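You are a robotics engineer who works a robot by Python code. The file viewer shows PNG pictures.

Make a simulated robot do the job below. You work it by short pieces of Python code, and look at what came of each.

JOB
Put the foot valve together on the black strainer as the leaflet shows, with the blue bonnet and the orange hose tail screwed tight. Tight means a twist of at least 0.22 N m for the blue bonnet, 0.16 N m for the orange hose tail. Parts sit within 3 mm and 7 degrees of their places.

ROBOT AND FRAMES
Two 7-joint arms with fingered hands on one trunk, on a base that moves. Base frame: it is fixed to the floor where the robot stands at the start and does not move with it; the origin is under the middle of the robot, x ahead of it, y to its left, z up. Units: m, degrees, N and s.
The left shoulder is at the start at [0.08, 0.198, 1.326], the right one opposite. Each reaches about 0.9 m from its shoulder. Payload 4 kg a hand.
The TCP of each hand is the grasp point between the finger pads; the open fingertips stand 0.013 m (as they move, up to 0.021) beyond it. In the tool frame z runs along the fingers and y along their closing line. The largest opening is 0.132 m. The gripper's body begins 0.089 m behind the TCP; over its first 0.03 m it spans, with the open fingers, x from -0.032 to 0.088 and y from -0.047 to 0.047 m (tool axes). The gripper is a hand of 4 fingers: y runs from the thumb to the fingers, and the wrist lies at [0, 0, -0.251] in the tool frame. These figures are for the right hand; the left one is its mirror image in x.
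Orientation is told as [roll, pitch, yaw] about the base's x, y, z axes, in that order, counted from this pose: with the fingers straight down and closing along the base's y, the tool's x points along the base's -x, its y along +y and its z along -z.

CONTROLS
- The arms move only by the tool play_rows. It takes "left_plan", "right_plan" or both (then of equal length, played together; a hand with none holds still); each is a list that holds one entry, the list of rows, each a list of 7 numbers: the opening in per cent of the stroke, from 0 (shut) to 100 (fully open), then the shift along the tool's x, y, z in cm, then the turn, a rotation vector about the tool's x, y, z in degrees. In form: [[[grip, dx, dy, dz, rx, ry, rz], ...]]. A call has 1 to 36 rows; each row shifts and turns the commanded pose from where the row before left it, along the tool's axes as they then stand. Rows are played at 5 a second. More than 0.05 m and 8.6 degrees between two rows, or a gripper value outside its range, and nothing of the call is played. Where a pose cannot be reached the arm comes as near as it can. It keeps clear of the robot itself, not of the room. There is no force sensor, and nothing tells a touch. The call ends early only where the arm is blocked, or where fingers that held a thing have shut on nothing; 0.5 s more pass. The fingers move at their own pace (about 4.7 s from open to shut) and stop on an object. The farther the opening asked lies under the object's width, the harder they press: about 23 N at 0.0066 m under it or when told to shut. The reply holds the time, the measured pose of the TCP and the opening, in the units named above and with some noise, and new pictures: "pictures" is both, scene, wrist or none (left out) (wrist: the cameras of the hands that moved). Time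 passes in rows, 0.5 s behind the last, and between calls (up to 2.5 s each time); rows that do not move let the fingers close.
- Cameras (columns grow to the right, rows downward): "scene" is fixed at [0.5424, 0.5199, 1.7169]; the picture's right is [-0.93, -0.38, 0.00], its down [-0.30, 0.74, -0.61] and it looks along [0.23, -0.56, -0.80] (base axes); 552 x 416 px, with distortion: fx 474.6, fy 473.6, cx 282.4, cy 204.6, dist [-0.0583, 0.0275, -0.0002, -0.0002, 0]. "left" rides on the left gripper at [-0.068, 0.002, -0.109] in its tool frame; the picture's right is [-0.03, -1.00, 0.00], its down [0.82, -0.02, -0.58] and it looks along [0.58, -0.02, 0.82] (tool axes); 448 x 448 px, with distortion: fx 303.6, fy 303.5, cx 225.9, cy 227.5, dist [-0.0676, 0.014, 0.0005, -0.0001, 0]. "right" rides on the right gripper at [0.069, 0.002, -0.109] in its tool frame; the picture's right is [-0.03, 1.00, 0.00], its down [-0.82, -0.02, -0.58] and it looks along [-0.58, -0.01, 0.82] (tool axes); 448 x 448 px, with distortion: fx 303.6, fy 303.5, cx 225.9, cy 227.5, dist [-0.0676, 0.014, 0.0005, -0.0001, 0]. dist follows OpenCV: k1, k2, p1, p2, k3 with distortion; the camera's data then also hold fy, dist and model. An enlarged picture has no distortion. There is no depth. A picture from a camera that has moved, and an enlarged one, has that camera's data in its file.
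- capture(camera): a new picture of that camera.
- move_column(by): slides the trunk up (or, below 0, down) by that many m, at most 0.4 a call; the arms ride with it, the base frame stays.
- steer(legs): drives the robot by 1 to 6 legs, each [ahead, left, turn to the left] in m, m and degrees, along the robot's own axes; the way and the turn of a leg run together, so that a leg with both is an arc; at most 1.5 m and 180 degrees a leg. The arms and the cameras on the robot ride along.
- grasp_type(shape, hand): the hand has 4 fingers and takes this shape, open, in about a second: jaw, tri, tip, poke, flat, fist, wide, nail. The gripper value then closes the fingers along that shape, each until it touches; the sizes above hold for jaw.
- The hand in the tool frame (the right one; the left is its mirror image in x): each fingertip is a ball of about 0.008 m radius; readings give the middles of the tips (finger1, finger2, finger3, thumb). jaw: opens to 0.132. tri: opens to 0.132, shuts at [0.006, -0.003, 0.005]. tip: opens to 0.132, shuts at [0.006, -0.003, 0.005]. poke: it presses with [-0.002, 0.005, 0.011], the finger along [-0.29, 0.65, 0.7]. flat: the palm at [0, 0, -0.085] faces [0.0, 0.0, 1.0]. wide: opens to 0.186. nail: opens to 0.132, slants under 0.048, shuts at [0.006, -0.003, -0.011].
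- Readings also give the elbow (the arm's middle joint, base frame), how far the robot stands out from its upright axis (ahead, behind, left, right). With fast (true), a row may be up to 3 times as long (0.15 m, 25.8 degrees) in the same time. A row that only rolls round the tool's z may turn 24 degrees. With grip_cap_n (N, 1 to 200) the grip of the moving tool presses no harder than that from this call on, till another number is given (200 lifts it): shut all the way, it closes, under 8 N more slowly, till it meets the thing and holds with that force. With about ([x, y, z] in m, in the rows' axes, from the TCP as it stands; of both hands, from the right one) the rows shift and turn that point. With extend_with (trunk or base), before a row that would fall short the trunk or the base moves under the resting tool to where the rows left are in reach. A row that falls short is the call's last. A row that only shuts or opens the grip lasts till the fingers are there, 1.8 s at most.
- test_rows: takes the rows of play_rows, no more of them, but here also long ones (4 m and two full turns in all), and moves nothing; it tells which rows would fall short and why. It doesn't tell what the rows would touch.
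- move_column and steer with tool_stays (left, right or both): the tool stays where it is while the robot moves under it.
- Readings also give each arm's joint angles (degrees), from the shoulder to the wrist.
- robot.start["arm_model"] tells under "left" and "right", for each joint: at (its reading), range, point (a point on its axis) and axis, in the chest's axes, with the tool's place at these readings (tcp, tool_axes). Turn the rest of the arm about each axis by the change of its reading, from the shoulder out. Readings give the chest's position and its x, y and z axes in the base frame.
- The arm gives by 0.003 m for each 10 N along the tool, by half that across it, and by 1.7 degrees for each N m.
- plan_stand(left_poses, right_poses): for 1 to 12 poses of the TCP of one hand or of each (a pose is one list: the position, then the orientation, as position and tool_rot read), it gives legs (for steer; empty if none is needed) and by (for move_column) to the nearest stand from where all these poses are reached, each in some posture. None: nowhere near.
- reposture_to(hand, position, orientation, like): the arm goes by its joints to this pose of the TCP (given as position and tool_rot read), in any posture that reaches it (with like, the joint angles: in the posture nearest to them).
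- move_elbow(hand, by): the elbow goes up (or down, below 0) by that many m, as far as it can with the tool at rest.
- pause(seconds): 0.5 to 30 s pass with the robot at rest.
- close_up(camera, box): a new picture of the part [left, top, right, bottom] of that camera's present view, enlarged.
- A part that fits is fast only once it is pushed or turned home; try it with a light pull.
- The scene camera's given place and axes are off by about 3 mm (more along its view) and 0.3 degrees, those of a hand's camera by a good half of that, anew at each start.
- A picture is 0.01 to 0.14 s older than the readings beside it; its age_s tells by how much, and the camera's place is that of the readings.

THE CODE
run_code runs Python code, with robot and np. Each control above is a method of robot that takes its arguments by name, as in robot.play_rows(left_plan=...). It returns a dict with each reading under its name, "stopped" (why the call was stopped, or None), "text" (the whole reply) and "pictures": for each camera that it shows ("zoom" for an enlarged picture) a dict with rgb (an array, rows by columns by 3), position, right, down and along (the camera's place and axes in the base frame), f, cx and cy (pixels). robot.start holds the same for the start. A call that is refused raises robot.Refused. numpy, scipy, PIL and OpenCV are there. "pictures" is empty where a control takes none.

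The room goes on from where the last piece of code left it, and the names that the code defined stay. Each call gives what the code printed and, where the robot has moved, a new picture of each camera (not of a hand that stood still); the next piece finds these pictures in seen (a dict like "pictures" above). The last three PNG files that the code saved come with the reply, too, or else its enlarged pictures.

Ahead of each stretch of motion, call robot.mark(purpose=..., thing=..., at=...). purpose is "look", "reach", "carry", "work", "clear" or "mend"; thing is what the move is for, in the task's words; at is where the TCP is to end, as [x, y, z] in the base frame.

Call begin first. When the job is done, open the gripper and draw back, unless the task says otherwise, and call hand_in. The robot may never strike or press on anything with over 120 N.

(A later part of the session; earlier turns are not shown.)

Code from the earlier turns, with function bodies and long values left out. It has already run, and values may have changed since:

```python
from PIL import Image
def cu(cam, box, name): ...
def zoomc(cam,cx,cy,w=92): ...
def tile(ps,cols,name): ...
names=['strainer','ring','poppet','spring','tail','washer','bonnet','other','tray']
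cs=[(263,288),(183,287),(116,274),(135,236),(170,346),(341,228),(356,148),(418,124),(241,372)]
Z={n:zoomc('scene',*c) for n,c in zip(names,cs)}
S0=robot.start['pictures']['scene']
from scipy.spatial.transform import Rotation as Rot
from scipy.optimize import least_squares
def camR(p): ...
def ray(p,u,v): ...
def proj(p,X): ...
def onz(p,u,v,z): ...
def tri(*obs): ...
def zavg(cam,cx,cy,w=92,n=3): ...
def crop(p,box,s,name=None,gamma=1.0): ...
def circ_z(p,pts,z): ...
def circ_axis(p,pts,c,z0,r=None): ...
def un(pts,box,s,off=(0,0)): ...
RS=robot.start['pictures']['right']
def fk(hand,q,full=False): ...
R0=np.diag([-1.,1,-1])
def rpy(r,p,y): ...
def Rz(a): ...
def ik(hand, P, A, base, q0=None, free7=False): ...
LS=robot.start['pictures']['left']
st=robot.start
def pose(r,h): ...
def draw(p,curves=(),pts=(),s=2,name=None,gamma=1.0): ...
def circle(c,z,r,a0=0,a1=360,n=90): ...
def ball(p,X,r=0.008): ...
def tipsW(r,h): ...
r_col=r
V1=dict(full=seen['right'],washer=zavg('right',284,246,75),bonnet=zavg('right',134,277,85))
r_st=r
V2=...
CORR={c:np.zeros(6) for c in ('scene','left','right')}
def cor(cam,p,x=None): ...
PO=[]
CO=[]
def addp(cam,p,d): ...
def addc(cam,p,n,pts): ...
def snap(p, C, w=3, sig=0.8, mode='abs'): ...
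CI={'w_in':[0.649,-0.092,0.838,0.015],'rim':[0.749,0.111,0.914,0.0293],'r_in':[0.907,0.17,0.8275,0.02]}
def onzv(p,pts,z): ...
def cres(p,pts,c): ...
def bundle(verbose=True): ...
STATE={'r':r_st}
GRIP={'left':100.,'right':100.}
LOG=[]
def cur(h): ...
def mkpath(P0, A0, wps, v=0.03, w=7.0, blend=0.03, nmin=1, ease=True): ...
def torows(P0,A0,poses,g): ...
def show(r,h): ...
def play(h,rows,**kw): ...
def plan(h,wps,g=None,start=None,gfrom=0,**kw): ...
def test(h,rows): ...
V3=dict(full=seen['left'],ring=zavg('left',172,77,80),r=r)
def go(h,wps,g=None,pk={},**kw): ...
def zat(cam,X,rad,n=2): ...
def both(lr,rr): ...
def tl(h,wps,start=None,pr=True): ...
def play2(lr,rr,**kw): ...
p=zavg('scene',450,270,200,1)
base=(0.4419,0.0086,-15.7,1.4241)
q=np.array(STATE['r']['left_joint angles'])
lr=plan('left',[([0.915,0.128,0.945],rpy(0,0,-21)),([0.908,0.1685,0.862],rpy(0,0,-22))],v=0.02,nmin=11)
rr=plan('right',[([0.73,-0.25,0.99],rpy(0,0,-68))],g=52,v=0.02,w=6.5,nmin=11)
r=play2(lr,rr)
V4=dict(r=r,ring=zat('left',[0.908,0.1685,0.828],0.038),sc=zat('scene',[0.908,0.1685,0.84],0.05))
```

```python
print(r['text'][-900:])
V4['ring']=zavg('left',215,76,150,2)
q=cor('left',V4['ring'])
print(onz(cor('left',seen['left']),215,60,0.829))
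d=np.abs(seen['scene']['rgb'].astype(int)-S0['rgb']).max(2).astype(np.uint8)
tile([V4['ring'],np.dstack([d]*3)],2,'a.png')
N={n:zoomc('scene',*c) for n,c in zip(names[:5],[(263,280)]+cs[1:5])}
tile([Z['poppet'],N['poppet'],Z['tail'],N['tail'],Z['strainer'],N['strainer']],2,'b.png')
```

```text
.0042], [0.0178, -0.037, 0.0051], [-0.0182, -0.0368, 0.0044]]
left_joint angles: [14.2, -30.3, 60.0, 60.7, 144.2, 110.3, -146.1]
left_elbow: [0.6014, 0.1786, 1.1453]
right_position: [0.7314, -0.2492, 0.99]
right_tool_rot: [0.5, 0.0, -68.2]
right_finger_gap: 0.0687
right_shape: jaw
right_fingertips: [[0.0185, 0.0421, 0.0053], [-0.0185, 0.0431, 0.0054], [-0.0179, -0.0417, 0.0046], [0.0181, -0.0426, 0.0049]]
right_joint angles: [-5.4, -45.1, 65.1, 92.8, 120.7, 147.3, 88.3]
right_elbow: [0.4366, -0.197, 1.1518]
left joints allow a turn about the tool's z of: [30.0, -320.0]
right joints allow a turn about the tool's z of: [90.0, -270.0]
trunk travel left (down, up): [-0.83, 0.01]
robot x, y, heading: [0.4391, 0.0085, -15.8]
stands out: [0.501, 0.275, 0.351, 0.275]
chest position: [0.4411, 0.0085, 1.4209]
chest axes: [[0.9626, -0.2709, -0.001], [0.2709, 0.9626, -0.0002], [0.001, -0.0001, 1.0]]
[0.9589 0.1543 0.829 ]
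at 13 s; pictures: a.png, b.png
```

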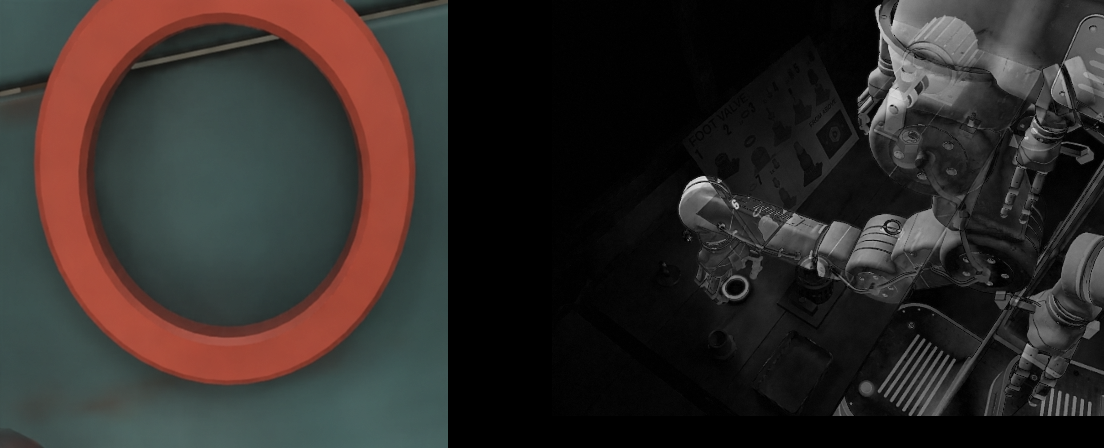

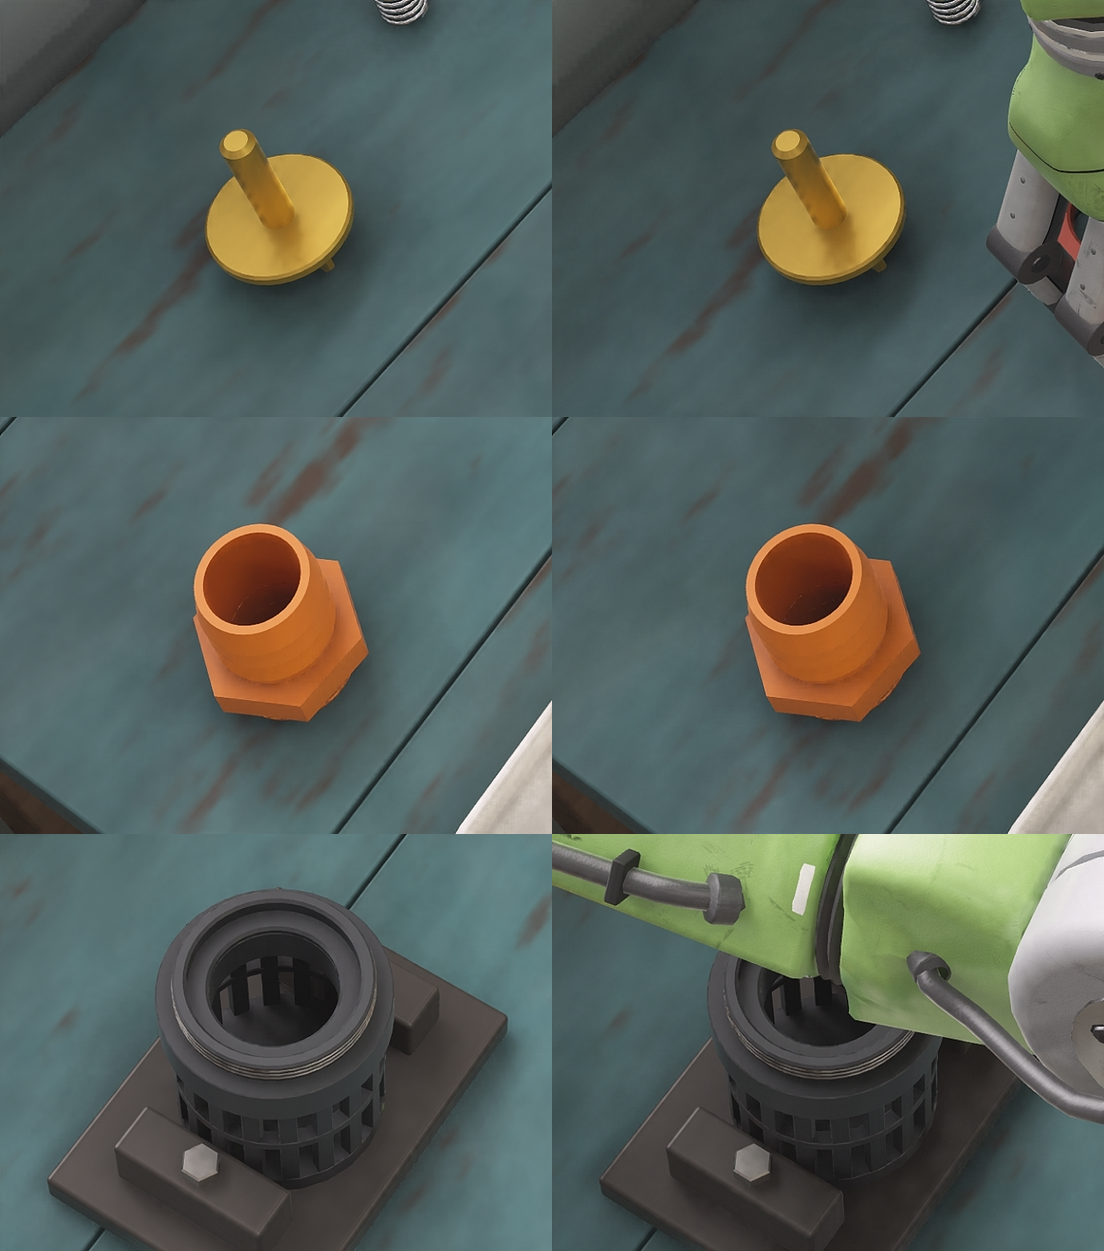

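```python
def fitc(cam,p,c0,fix=(2,),a0=0,a1=360,ws=(8,4,2.5),gmin=3,n=120,mask=None):
    q=cor(cam,p);c=np.array(c0,float);free=[i for i in range(4) if i not in fix]
    for w in ws:
        pts,G=snap(q,circle(c,c[2],c[3],a0,a1,n),w);pts=pts[G>gmin]
        if mask is not None: pts=pts[mask(pts)]
        def f(x):
            cc=c.copy();cc[free]=x;return cres(q,pts,cc)*1000
        s=least_squares(f,c[free],loss='cauchy',f_scale=0.1 if w<5 else 0.3,x_scale=0.001);c[free]=s.x
    good=np.abs(s.fun)<0.2
    print('  fit',c.round(5),'inl',good.sum(),'/',len(pts),'rms %.3f'%np.sqrt(np.mean(s.fun[good]**2)))
    return c,pts[good]
ims=[]
for nm,p in (('V2',V2['ring']),('V3',V3['ring'])):
    for rr_,zz in ((0.021,0.830),(0.0272,0.830)):
        c,pts=fitc('left',p,[0.9078,0.1683,zz,rr_],ws=(5,3,2))
    ims.append(draw(cor('left',p),[circle(c,c[2],c[3])],s=1.3))
p=V4['ring'];q=cor('left',p)
c,rr_,e=circ_z(q,[(80,185),(120,62),(220,12),(325,62),(372,185),(330,295),(228,338),(122,295)],0.830);print(c,rr_,e)
c1,pts=fitc('left',p,[*c,0.830,rr_],ws=(3,2))
c2,pts=fitc('left',p,[*c,0.830,0.0272],ws=(3,2))
ims.append(draw(q,[circle(c1,c1[2],c1[3]),circle(c2,c2[2],c2[3])],s=1.3))
tile(ims,3,'a.png')
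```

```text
fit [0.9079 0.1682 0.83   0.0203] inl 120 / 120 rms 0.034
  fit [0.9079 0.1682 0.83   0.0279] inl 120 / 120 rms 0.042
  fit [0.9074 0.1678 0.83   0.0209] inl 75 / 90 rms 0.088
  fit [0.9071 0.1679 0.83   0.0274] inl 79 / 93 rms 0.089
[0.9577 0.1546] 0.021120353613091003 0.0003127444078948809
  fit [0.9575 0.1548 0.83   0.0213] inl 111 / 111 rms 0.032
  fit [0.9576 0.1544 0.83   0.0273] inl 71 / 80 rms 0.081
at 13 s; pictures: a.png
```

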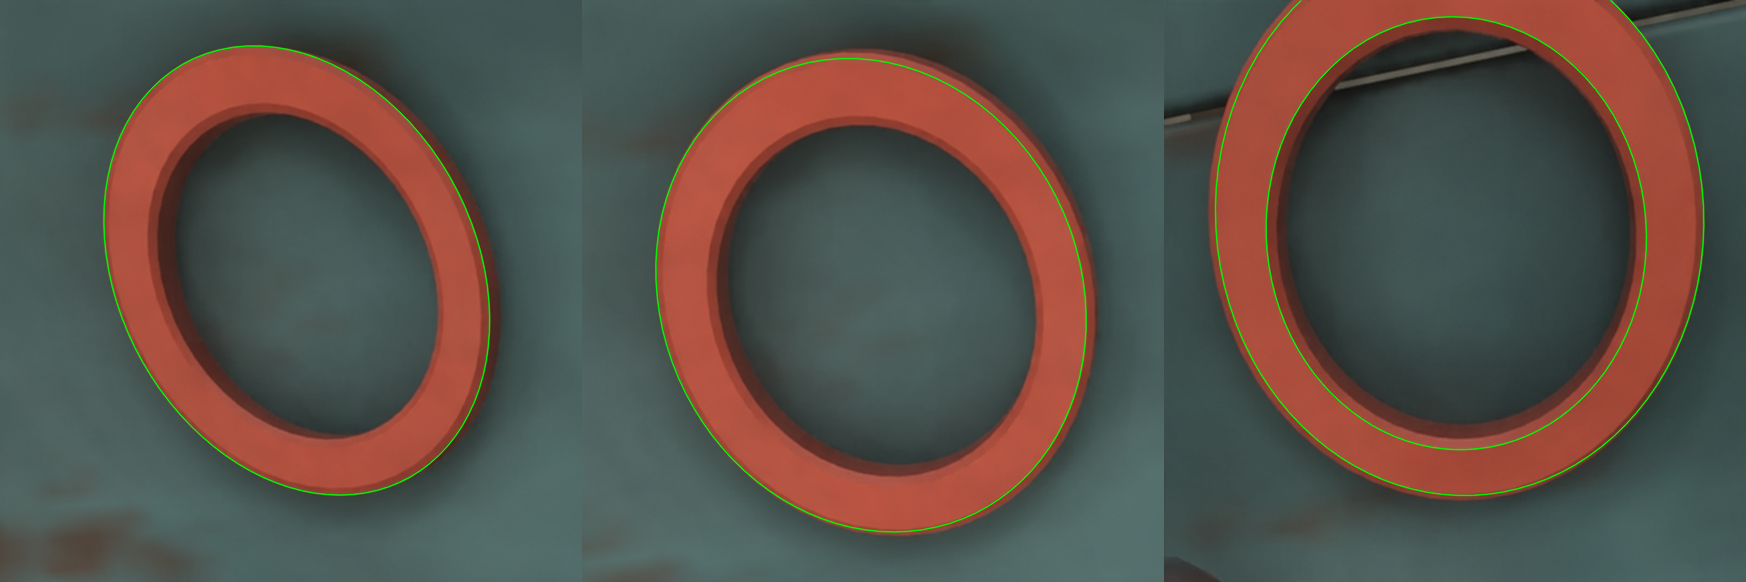

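```python
V4['full']=seen['left'];V4['fullR']=seen['right']
PAIRS={'left':[(st,LS),(r_st,V2['full']),(V3['r'],V3['full']),(V4['r'],V4['full'])],'right':[(st,RS),(r_col,V1['full']),(r_st,V2['fullR']),(V4['r'],V4['fullR'])]}
for h in PAIRS:
    for r_,p in PAIRS[h]:
        P,A=pose(r_,h);print(h,A.T@(p['position']-P),(camR(p)@A).round(4).ravel())
TP={}
ims=[]
for i,X in enumerate(tipsW(V4['r'],'left')):
    p=zat('left',X,0.012,2);TP[i]=p
    ims.append(draw(p,[ball(p,X)],s=1,gamma=0.6))
tile(ims,2,'a.png')
```

```text
left [-0.0675  0.0018 -0.1087] [-0.0252 -0.9997  0.0002  0.8151 -0.0206 -0.579   0.5788 -0.0144  0.8153]
left [-0.0677  0.0023 -0.1092] [-0.0275 -0.9996  0.0005  0.8169 -0.0228 -0.5763  0.5761 -0.0155  0.8173]
left [-0.0673  0.0011 -0.1097] [-0.0249 -0.9997  0.0011  0.8153 -0.0209 -0.5787  0.5786 -0.0135  0.8155]
left [-0.0672  0.0017 -0.1093] [-0.0256 -0.9997  0.0009  0.8156 -0.0214 -0.5782  0.578  -0.0141  0.8159]
right [ 0.0667  0.0013 -0.1088] [-0.0231  0.9997 -0.0029 -0.8158 -0.0205 -0.578  -0.5779 -0.0109  0.816 ]
right [ 0.0689  0.0022 -0.1108] [-0.0232  0.9997 -0.0027 -0.817  -0.0205 -0.5763 -0.5762 -0.0112  0.8173]
right [ 0.0686  0.0012 -0.1099] [-0.0252  0.9997  0.0003 -0.817  -0.0204 -0.5762 -0.5761 -0.0148  0.8173]
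right [ 0.0679 -0.0001 -0.1074] [-0.0244  0.9997  0.0019 -0.816  -0.0188 -0.5777 -0.5775 -0.0157  0.8162]
at 13 s; pictures: a.png
```

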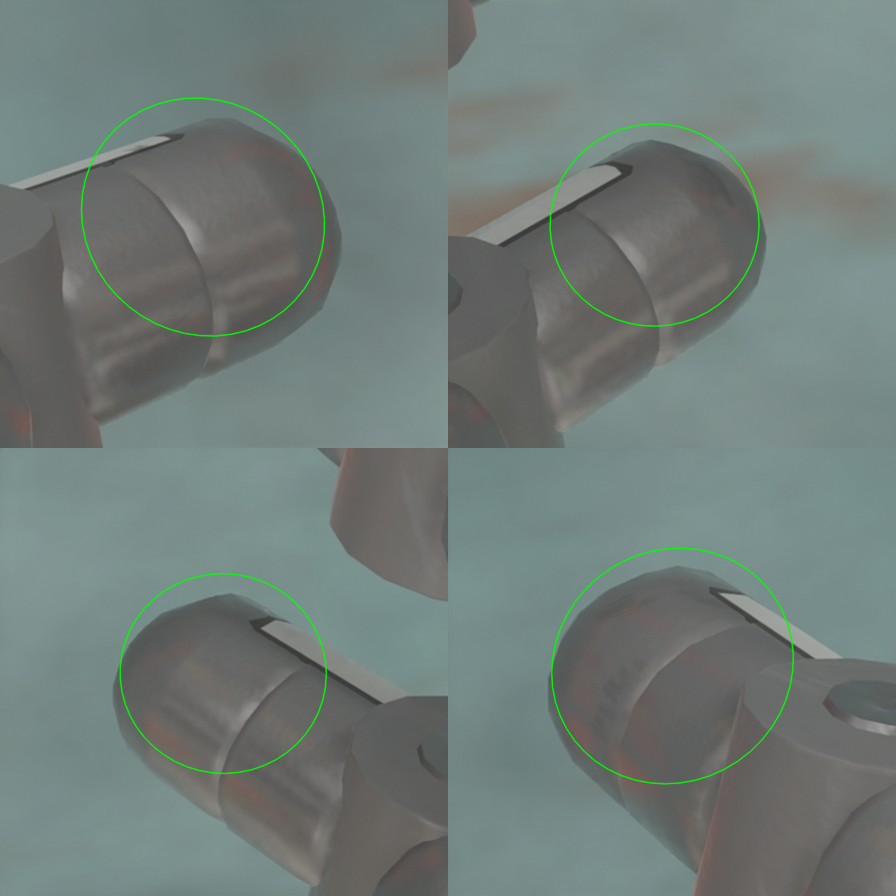

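```python
MP={h:np.mean([pose(r_,h)[1].T@(p['position']-pose(r_,h)[0]) for r_,p in PAIRS[h]],0) for h in PAIRS}
MP['left']=np.array([-0.0677,0.0018,-0.1092]);MP['right']=np.array([0.0687,0.0017,-0.1091])
MR={h:Rot.from_matrix([camR(p)@pose(r_,h)[1] for r_,p in PAIRS[h]]).mean().as_matrix() for h in PAIRS}
def campose(h,p):
    A=camR(p).T@MR[h];return np.array(p['position'])-A@MP[h],A
def eul(A): return Rot.from_matrix(A@R0.T).as_euler('xyz',degrees=True)
sil=[[(197,121),(232,118),(280,140),(318,178),(335,205),(342,245),(338,275),(322,310)],
[(u-448,v) for u,v in [(620,152),(652,140),(700,152),(738,180),(760,213),(766,242),(760,277),(745,303)]],
[(u,v-448) for u,v in [(228,594),(180,604),(145,628),(121,660),(113,695),(120,735),(262,610)]],
[(u-448,v-448) for u,v in [(712,579),(678,566),(625,578),(582,608),(556,650),(548,700),(555,730)]]]
P,A=campose('left',TP[0]);print(P,eul(A),cur('left')[0])
W=P+np.array(V4['r']['left_fingertips'])@A.T
def f(x):
    res=[]
    for i in range(4):
        q=cor('left',TP[i],np.r_[x[:3],0,0,0])
        for u,v in sil[i]:
            o,d=ray(q,u,v);res.append((np.linalg.norm(np.cross(W[i]-o,d))-x[3])*1000)
    return res
s=least_squares(f,[0,0,0,0.008],x_scale=0.001);print(s.x*1000,np.std(s.fun),np.sqrt(np.diag(np.linalg.inv(s.jac.T@s.jac)))*np.std(s.fun)*1000);print(np.round(s.fun,2))
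```

```text
[0.9061 0.1682 0.8607] [ -0.089    0.2113 -21.911 ] [0.9066 0.168  0.8605]
[-0.2332 -1.3676 -0.2424  8.4409] 0.32545165170469037 [0.0841 0.1883 0.5617 0.1269]
[-0.04  0.41  0.37  0.38  0.57  0.45  0.3   0.07 -0.23  0.17 -0.18 -0.31
 -0.18 -0.18 -0.31 -0.5  -0.2  -0.28 -0.22  0.09  0.22  0.27 -0.86 -0.3
  0.29  0.29  0.26  0.1  -0.11 -0.33]
at 13 s; pictures: none, as the robot has not moved
```

```python
PRIOR={'left':(np.r_[-0.00025,-0.0013,-0.0005],np.r_[0.0004,0.0005,0.0009]),'right':(np.zeros(3),np.r_[0.0011,0.0011,0.002])}
def bundle(verbose=True):
    pn=sorted({o[2] for o in PO if sum(q[2]==o[2] for q in PO)>1});cn=sorted({o[2] for o in CO})
    X0=[tri(*[(o[1],*o[3]) for o in PO if o[2]==n])[0] for n in pn]
    cams=['scene','left','right']
    x0=np.r_[np.concatenate([CORR[c] for c in cams]),np.ravel(X0),np.ravel([CI[n] for n in cn])]
    def f(x):
        cx={c:x[6*i:6*i+6] for i,c in enumerate(cams)};X=x[18:18+3*len(pn)].reshape(-1,3);C=x[18+3*len(pn):].reshape(-1,4);res=[]
        for cam,p,n,uv in PO:
            if n in pn:
                q=cor(cam,p,cx[cam]);Xn=X[pn.index(n)]
                res+=list((proj(q,Xn)[0]-uv)*np.linalg.norm(Xn-q['position'])/p['f']/(0.0006 if n[0]=='p' else 0.00025))
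        for cam,p,n,pts in CO:
            res+=list(cres(cor(cam,p,cx[cam]),pts,C[cn.index(n)])/0.0003*np.sqrt(10/len(pts)))
        res+=list(cx['scene']/np.r_[0.002,0.002,0.004,[np.radians(0.2)]*3])
        for c in cams[1:]: res+=list((cx[c][:3]-PRIOR[c][0])/PRIOR[c][1])+list(cx[c][3:]/np.radians(0.12))
        return np.array(res)
    s=least_squares(f,x0,x_scale=0.001,loss='soft_l1',f_scale=2)
    for i,c in enumerate(cams): CORR[c]=s.x[6*i:6*i+6]
    X=dict(zip(pn,s.x[18:18+3*len(pn)].reshape(-1,3)));C=dict(zip(cn,s.x[18+3*len(pn):].reshape(-1,4)))
    if verbose:
        for i,c in enumerate(cams): print(c,CORR[c][:3]*1000,np.degrees(CORR[c][3:]))
        print('rms',np.sqrt(np.mean(s.fun**2)),np.abs(s.fun).max());print(C)
    CI.update(C);return X,C
BX,BC=bundle()
zt=BC['r_in'][2]+0.001
c1,pts1=fitc('left',V4['ring'],[*c1[:2],zt,0.0213],ws=(8,3,2))
def cur(h):
    P,A=pose(STATE['r'],h);P2,A2=campose(h,robot.capture(camera=h)['pictures'][h])
    return 0.25*P+0.75*P2,Rot.from_matrix([A,A2]).mean([0.25,0.75]).as_matrix()
robot.mark(purpose='reach',thing='red ring',at=[float(c1[0]),float(c1[1]),0.835])
r=go('left',[([c1[0],c1[1],0.857],rpy(0,0,-22)),([c1[0],c1[1],0.847],rpy(0,0,-22))],v=0.012,blend=0.006)
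V5=dict(r=r,ring=zat('left',[*c1[:2],0.828],0.04),sc=zat('scene',[*c1[:2],0.83],0.05))
tile([V5['ring'],V5['sc']],2,'a.png')
```

```text
scene [ 0.5719 -0.4123  3.4587] [ 0.1274 -0.0592 -0.0711]
left [-0.359  -1.2377 -1.3349] [-0.0583 -0.0042  0.0219]
right [-0.4225 -1.0885  1.8158] [0.0454 0.1887 0.2608]
rms 0.6924473961016612 2.314199948697271
{'r_in': array([0.9078, 0.1678, 0.8276, 0.0204]), 'rim': array([0.7502, 0.11  , 0.9141, 0.0293]), 'w_in': array([ 0.6502, -0.094 ,  0.8387,  0.015 ])}
  fit [0.9578 0.155  0.8286 0.0207] inl 69 / 76 rms 0.089
left t 16.0 P [0.9571, 0.1568, 0.8485] rot [0.1, -0.3, -21.9] gap 0.0578 stopped None
  tips [[-0.0179, 0.0375, 0.0048], [0.0178, 0.0367, 0.0042], [0.0178, -0.037, 0.0051], [-0.0182, -0.0368, 0.0044]]
  q [12.7, -16.6, 53.3, 51.5, 146.3, 106.5, -142.7] chest [0.4414, 0.0084, 1.4209]
at 16 s; pictures: scene, left, a.png
```

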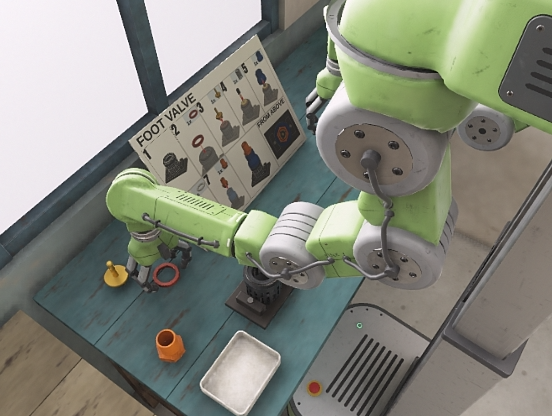

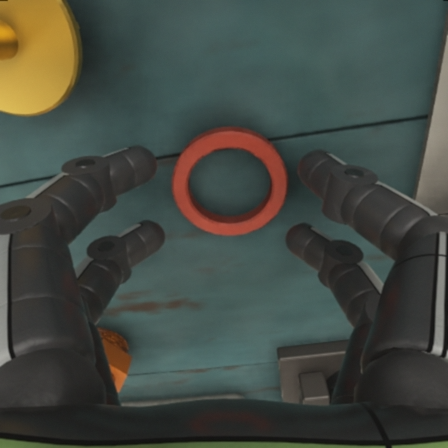

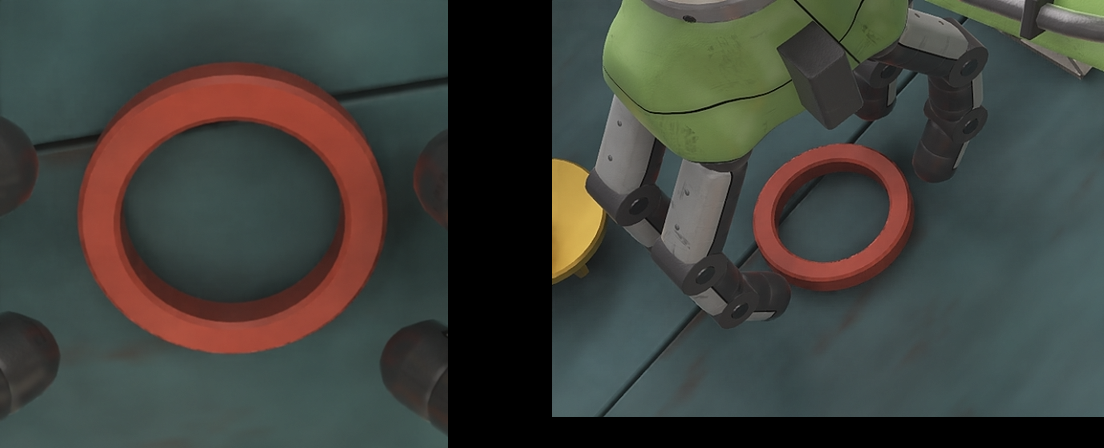

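```python
V5['pop']=zavg('left',60,60,120,2);V5['full']=seen['left']
in4=[(80,185),(120,62),(220,12),(325,62),(372,185),(330,295),(228,338),(122,295)]
in5=[(113,222),(148,150),(232,116),(316,148),(353,218),(318,293),(234,323),(148,296)]
out=[]
for p,pp in ((V4['ring'],in4),(V5['ring'],in5)):
    c,rr_,e=circ_z(cor('left',p),pp,0.8286)
    c,pts=fitc('left',p,[*c,0.8286,rr_],ws=(3,2,1.5),gmin=2);out.append((p,pts))
def joint(obs,c0):
    s=least_squares(lambda c:np.concatenate([cres(cor(cam,p),pts,c)*1000 for cam,p,pts in obs]),c0,x_scale=0.001);print('joint',s.x,np.std(s.fun));return s.x
cj=joint([('left',*o) for o in out],c)
cs_,ptss=fitc('scene',V5['sc'],[0.958,0.155,0.8276,0.0204],ws=(5,3,2))
print(cur('left')[0],eul(cur('left')[1]),campose('left',V5['ring'])[0])
q=cor('left',V5['ring'])
print(circ_axis(q,[(232,62),(180,71),(290,73)],c[:2],0.82,0.0284),circ_axis(q,[(232,303),(180,292),(285,292)],c[:2],0.82,0.0204))
tile([draw(q,[circle(c,c[2],c[3]),circle(c,0.8216,0.0284)],s=2),draw(cor('scene',V5['sc']),[circle(cs_,cs_[2],cs_[3])]+[ball(V5['sc'],X) for X in cur('left')[0]+np.array(r['left_fingertips'])@cur('left')[1].T],s=2)],2,'a.png')
```

```text
fit [0.9575 0.1544 0.8286 0.0213] inl 120 / 120 rms 0.036
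  fit [0.9566 0.1538 0.8286 0.0215] inl 120 / 120 rms 0.050
joint [0.9576 0.1539 0.8306 0.0211] 0.29313020136316054
  fit [0.9575 0.155  0.8276 0.0204] inl 113 / 118 rms 0.076
[0.9573 0.1555 0.849 ] [  0.0093  -0.2557 -21.8732] [0.9573 0.155  0.8491]
(np.float64(0.8218363702212244), 0.0284, np.float64(5.2696992140304765e-05)) (np.float64(0.8212801875534859), 0.0204, np.float64(0.00019232783909846327))
at 16 s; pictures: none, as the robot has not moved
```

```python
robot.mark(purpose='reach',thing='red ring',at=[0.9568,0.154,0.834])
rows=plan('left',[([0.9568,0.154,0.8338],rpy(0,0,-22))],v=0.006)
rows+=[[44,0,0,0,0,0,0]]+[[0,0,0,0,0,0,0]]*2
r=play('left',rows,grip_cap_n=8)
V6=dict(r=r,ring=zat('left',[0.957,0.154,0.828],0.045),sc=zat('scene',[0.957,0.154,0.83],0.05))
tile([V6['ring'],V6['sc']],2,'a.png');print(cur('left')[0])
```

```text
left t 18.8 P [0.959, 0.1542, 0.8343] rot [0.3, 0.1, -22.4] gap 0.0398 stopped None
  tips [[-0.018, 0.0265, 0.005], [0.0182, 0.0286, 0.0045], [0.0184, -0.0294, 0.0046], [-0.0187, -0.0273, 0.0059]]
  q [12.2, -14.6, 50.8, 49.9, 147.1, 103.9, -141.4] chest [0.4412, 0.0083, 1.4209]
[0.9591 0.1529 0.8338]
at 19 s; pictures: scene, left, a.png
```

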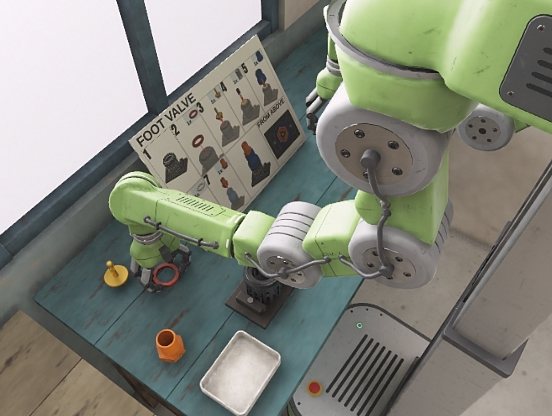

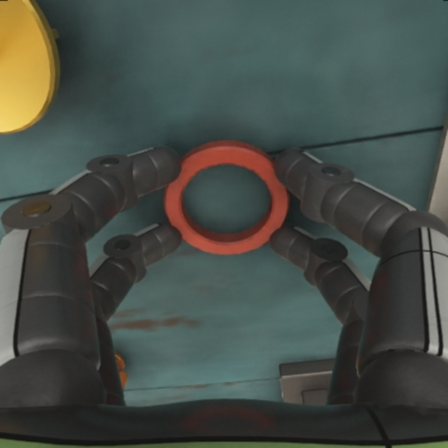

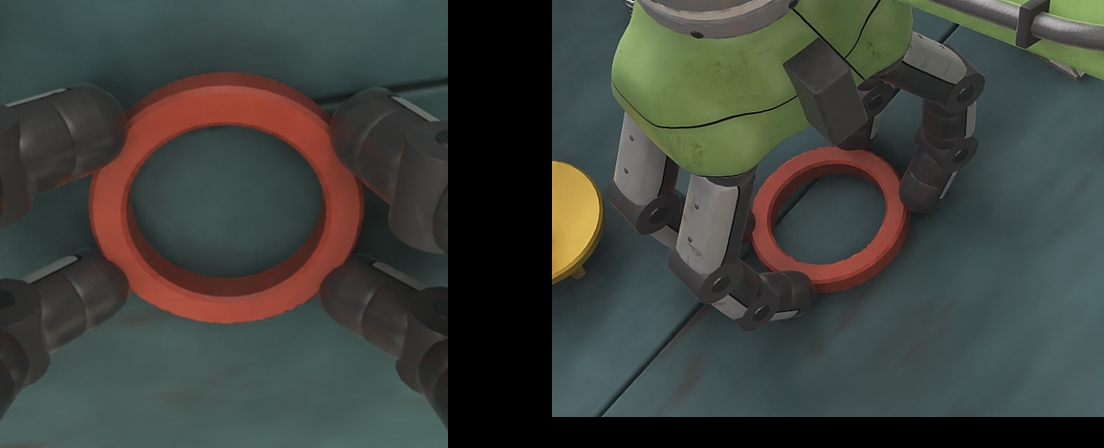

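```python
s0=cur('left')
for z in (0.94,1.0,1.05):
    out=[]
    for x in (0.75,0.8,0.85,0.9):
        lo,hi=0.08,0.3
        for _ in range(5):
            m=(lo+hi)/2
            ok=tl('left',[([0.9,0.1,0.95],rpy(0,0,-15)),([x,0.08,z],rpy(0,0,0)),([x,m,z],rpy(0,0,10))],start=s0,pr=False)
            lo,hi=(m,hi) if ok else (lo,m)
        out.append((x,round(lo,3),round(float(np.degrees(np.arctan2(lo-0.1775,x-0.571)))+15.7,1)))
    print(z,out)
```

```text
0.94 [(0.75, 0.149, 6.6), (0.8, 0.293, 42.5), (0.85, 0.293, 38.2), (0.9, 0.293, 35.1)]
1.0 [(0.75, 0.142, 4.4), (0.8, 0.135, 5.2), (0.85, 0.224, 25.2), (0.9, 0.293, 35.1)]
1.05 [(0.75, 0.142, 4.4), (0.8, 0.135, 5.2), (0.85, 0.128, 5.7), (0.9, 0.293, 35.1)]
at 19 s; pictures: scene
```

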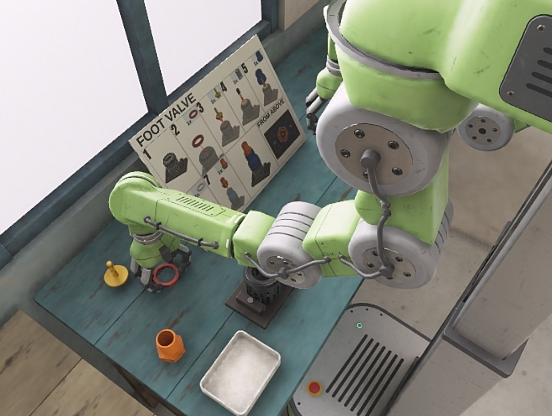

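```python
robot.mark(purpose='carry',thing='red ring',at=[0.75,0.11,0.927])
P,A=cur('left')
r=go('left',[(P+[0,0,0.025],A)],v=0.007)
V7=dict(r=r,ring=zat('left',P+[0,0,0.02],0.045),sc=zat('scene',P+[0,0,0.02],0.05))
tile([V7['ring'],V7['sc']],2,'a.png');print(cur('left')[0])
```

```text
left t 20.4 P [0.9587, 0.1537, 0.8576] rot [0.3, 0.2, -22.3] gap 0.0398 stopped None
  tips [[-0.018, 0.0265, 0.005], [0.0182, 0.0286, 0.0045], [0.0184, -0.0294, 0.0046], [-0.0187, -0.0273, 0.0059]]
  q [12.2, -17.1, 54.9, 51.8, 144.7, 108.9, -143.7] chest [0.4414, 0.0084, 1.4209]
[0.9581 0.1546 0.858 ]
at 20 s; pictures: scene, left, a.png
```

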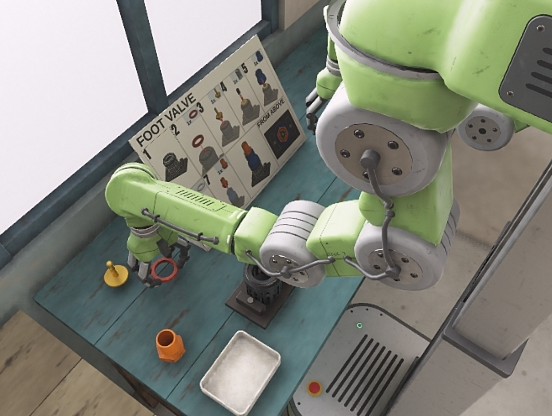

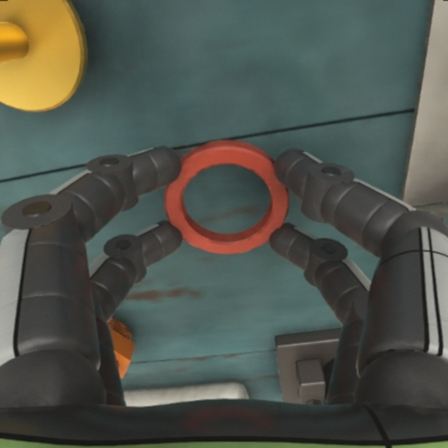

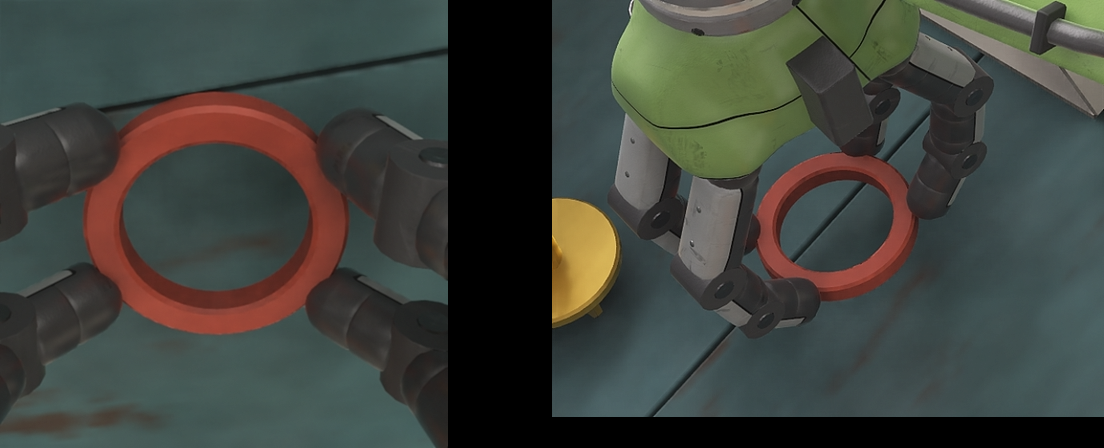

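```python
V7['pop']=zavg('left',60,60,120,2)
r=go('left',[([0.90,0.112,0.94],rpy(0,0,-20)),([0.82,0.10,0.962],rpy(0,0,-22)),([0.7502,0.110,0.948],rpy(0,0,-25))],v=0.016)
SC0=np.array([0.7502,0.110])
def look(h,X,rad=0.05,srad=0.05,name='a.png',gamma=0.7):
    V=dict(r=STATE['r'],full=robot.capture(camera=h)['pictures'][h],h=zat(h,X,rad),sc=zat('scene',X,srad))
    tile([draw(V['h'],s=1.8,gamma=gamma),draw(V['sc'],s=1.8,gamma=gamma)],2,name);P,A=cur(h);print('cur',P,eul(A));return V
V8=look('left',[*SC0,0.925],0.055)
```

```text
left t 24.8 P [0.7509, 0.1093, 0.9496] rot [-0.2, 0.0, -24.8] gap 0.0398 stopped None
  tips [[-0.018, 0.0265, 0.005], [0.0177, 0.0296, 0.005], [0.0178, -0.0274, 0.0048], [-0.0187, -0.0273, 0.0059]]
  q [-4.5, -65.8, 66.2, 98.7, 137.6, 123.1, -137.2] chest [0.4403, 0.008, 1.4239]
cur [0.7505 0.11   0.9492] [ -0.2432  -0.0008 -24.8039]
at 25 s; pictures: scene, left, a.png
```

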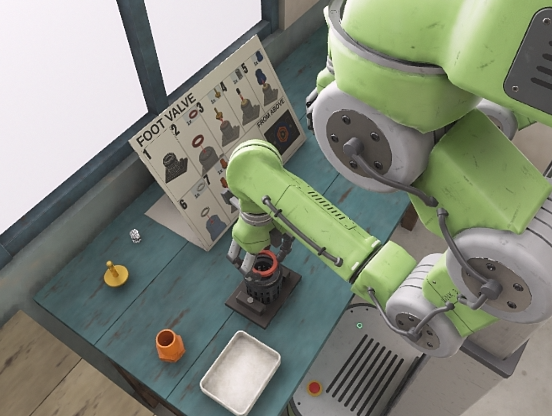

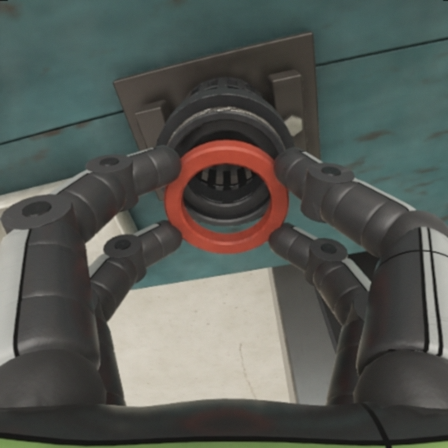

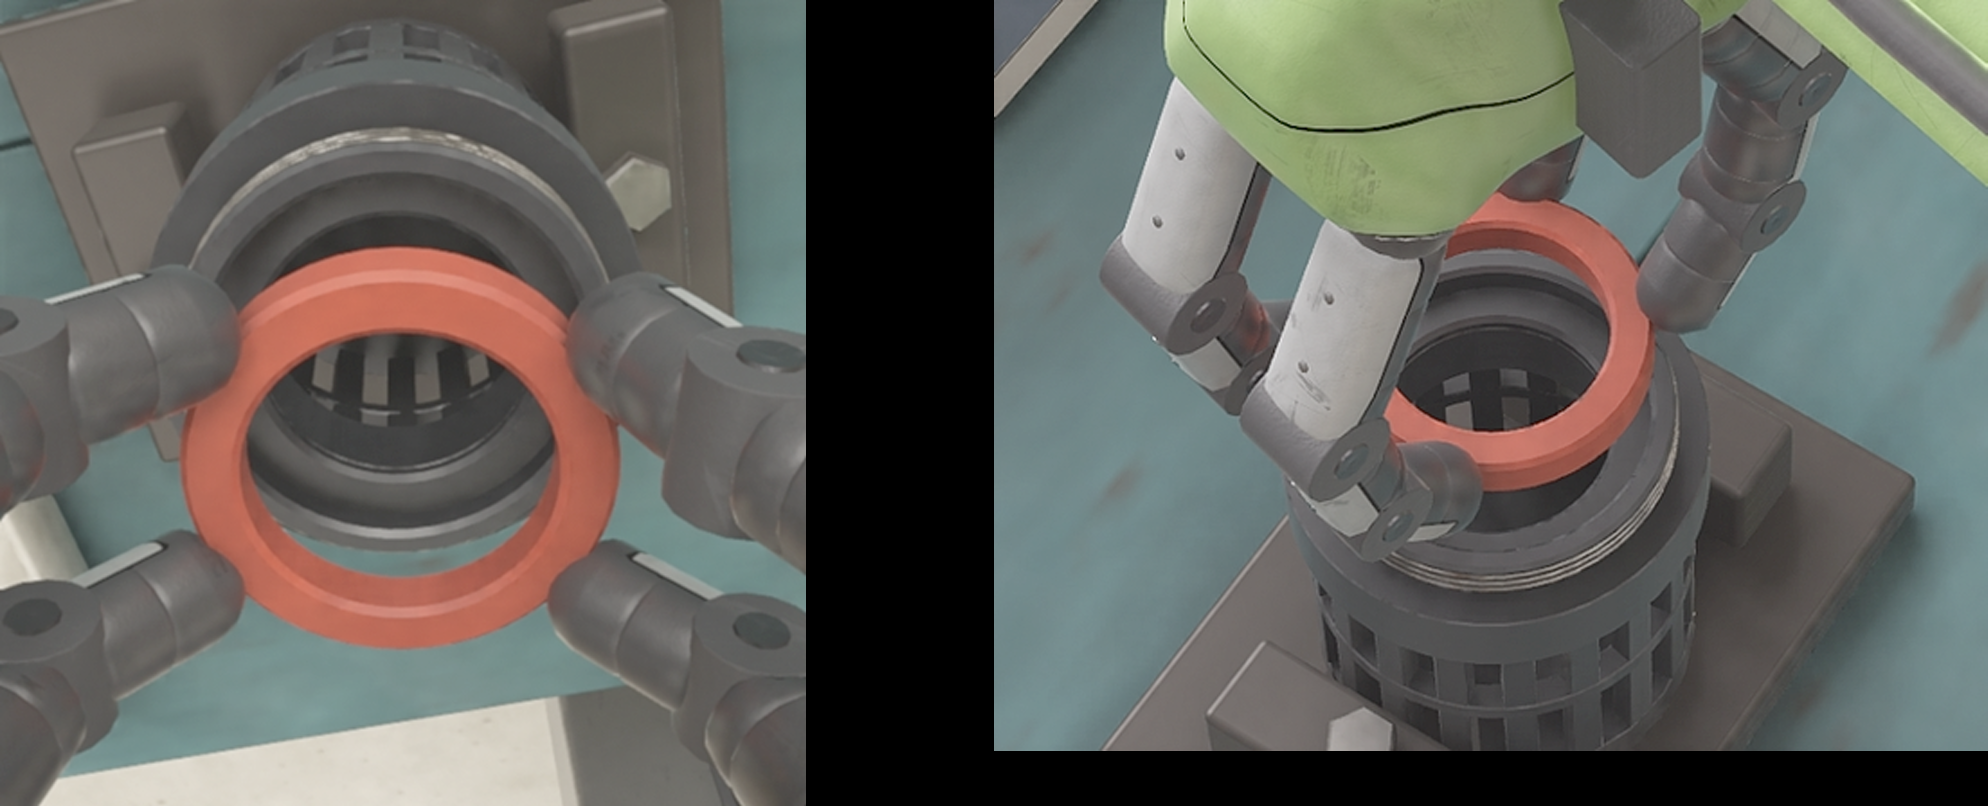

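```python
def fitpts(cam,p,pts,c0,fix=(3,)):
    q=cor(cam,p);c=np.array(c0,float);free=[i for i in range(4) if i not in fix];pts=np.array(pts,float)
    def f(x):
        cc=c.copy();cc[free]=x;return cres(q,pts,cc)*1000
    s=least_squares(f,c[free],x_scale=0.001);c[free]=s.x;print('  pts',c.round(5),'rms %.3f'%np.std(s.fun));return c
U=lambda pts,s=1.8,off=(0,0):un(pts,(0,0),s,off)
p=V8['h']
cr=fitpts('left',p,U([(232,465),(280,370),(402,328),(520,370),(567,465),(520,575),(402,618),(280,575)]),[0.75,0.11,0.944,0.0213])
cr,_=fitc('left',p,cr,fix=(3,),ws=(2,1.5),gmin=1.5)
cm=fitpts('left',p,U([(395,171),(300,197),(490,197),(395,527),(320,512),(470,511),(240,262),(552,262)]),[0.75,0.11,0.914,0.0293])
cm,_=fitc('left',p,cm,fix=(3,),ws=(2,1.5),gmin=1.5)
csh=fitpts('left',p,U([(395,82),(300,102),(200,183),(490,100),(590,178),(153,262),(638,262)]),[*cm[:2],0.9045,0.0387],fix=(2,))
print('hand: ring-rim',(cr-cm)[:3]*1000)
p2=V8['sc']
cr2=fitpts('scene',p2,U([(1497,221),(1560,238),(1605,285),(1617,335),(1595,392),(1550,424),(1495,435),(1430,415)],1.8,(994,0)),[0.75,0.11,CI['rim'][2]+cr[2]-cm[2],0.0213],fix=(2,))
print('scene: ring-rim',(cr2-CI['rim'])[:3]*1000)
tile([draw(cor('left',p),[circle(cr,cr[2],cr[3]),circle(cm,cm[2],cm[3])],s=1.8,gamma=.6),draw(cor('scene',p2),[circle(cr2,cr2[2],cr2[3]),circle(cr2,cr2[2],0.0274),circle(CI['rim'],*CI['rim'][2:])],s=1.8,gamma=.6)],2,'a.png')
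```

```text
pts [0.7493 0.111  0.9435 0.0213] rms 0.095
  fit [0.7494 0.1109 0.9437 0.0213] inl 113 / 115 rms 0.087
  pts [0.7483 0.112  0.9067 0.0293] rms 0.529
  fit [0.7486 0.1118 0.9081 0.0293] inl 64 / 73 rms 0.056
  pts [0.7507 0.1108 0.9045 0.0382] rms 0.376
hand: ring-rim [ 0.8379 -0.881  35.5204]
  pts [0.7466 0.1137 0.9497 0.021 ] rms 0.375
scene: ring-rim [-3.6419  3.7379 35.5204]
at 25 s; pictures: a.png
```

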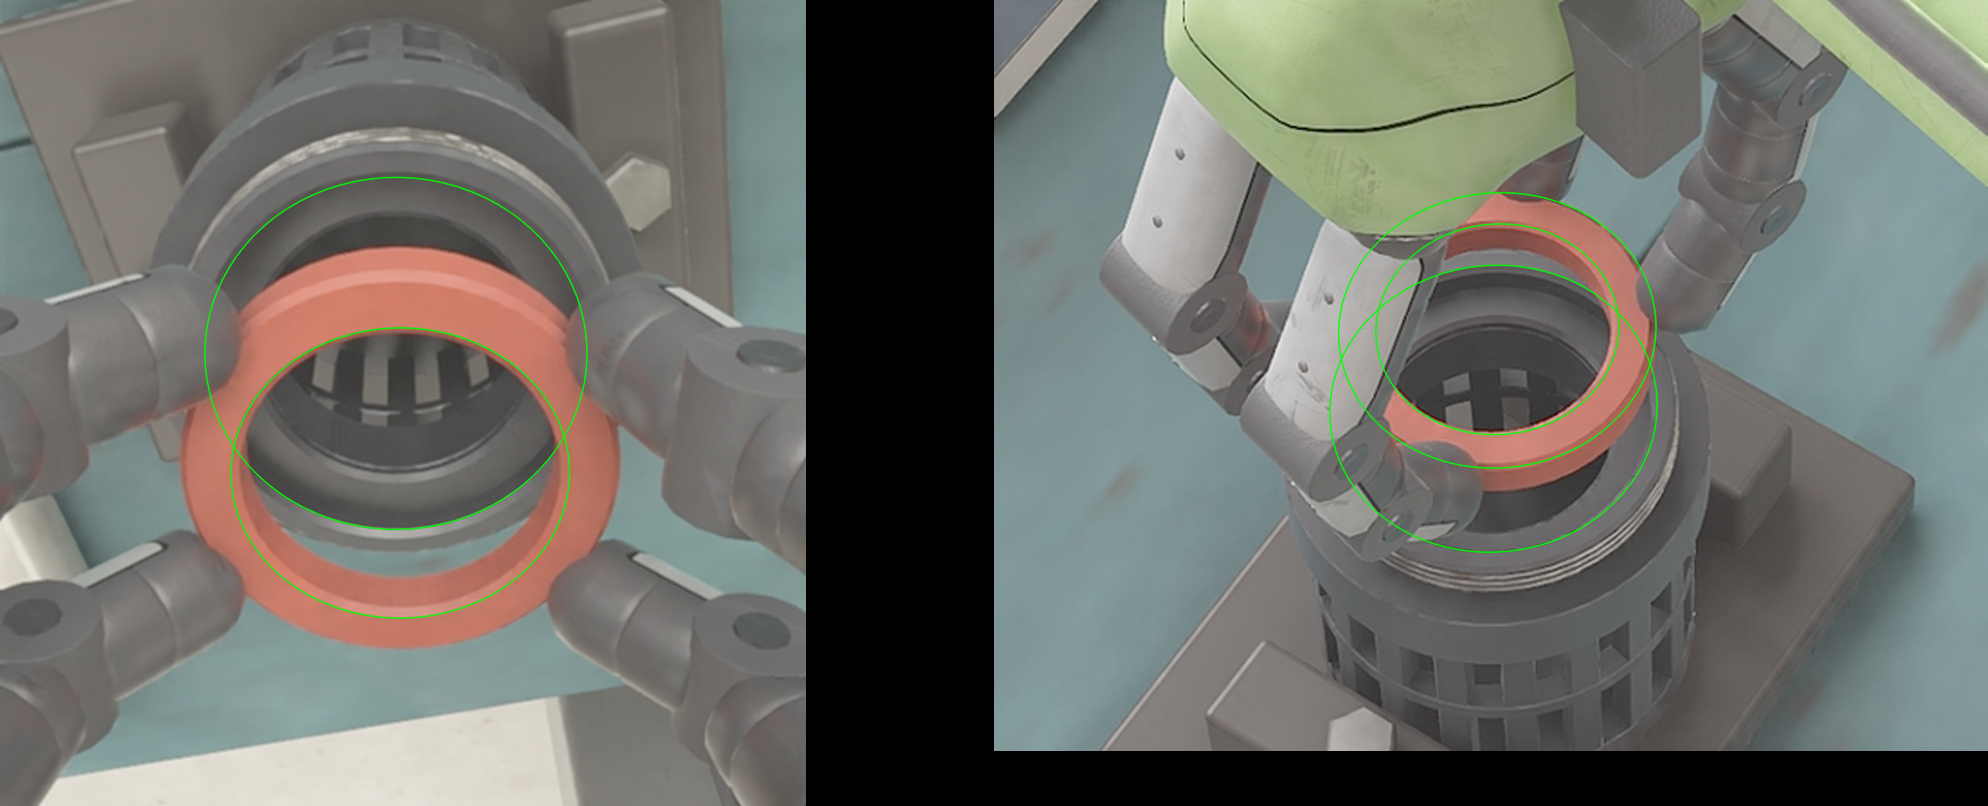

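```python
def mvrows(h,d,g=None,dA=None,**kw):
    P,A=cur(h);return plan(h,[(P+np.array(d,float),A if dA is None else dA@A)],g=g,start=(P,A),**kw)
def mv(h,d,g=None,dA=None,pk={},**kw): return play(h,mvrows(h,d,g,dA,**kw),**pk)
r=mv('left',[0.002,-0.0005,-0.0186],v=0.006)
V9=look('left',[*SC0,0.92],0.05)
```

```text
left t 26.2 P [0.7519, 0.1095, 0.932] rot [-0.2, 0.0, -24.8] gap 0.0397 stopped None
  tips [[-0.018, 0.0265, 0.005], [0.0183, 0.0274, 0.005], [0.0178, -0.0274, 0.0048], [-0.0187, -0.0273, 0.0059]]
  q [-4.5, -63.0, 62.9, 97.9, 138.7, 121.2, -136.1] chest [0.4406, 0.0082, 1.4212]
cur [0.7521 0.1089 0.9313] [ -0.244    0.0385 -24.8469]
at 26 s; pictures: scene, left, a.png
```

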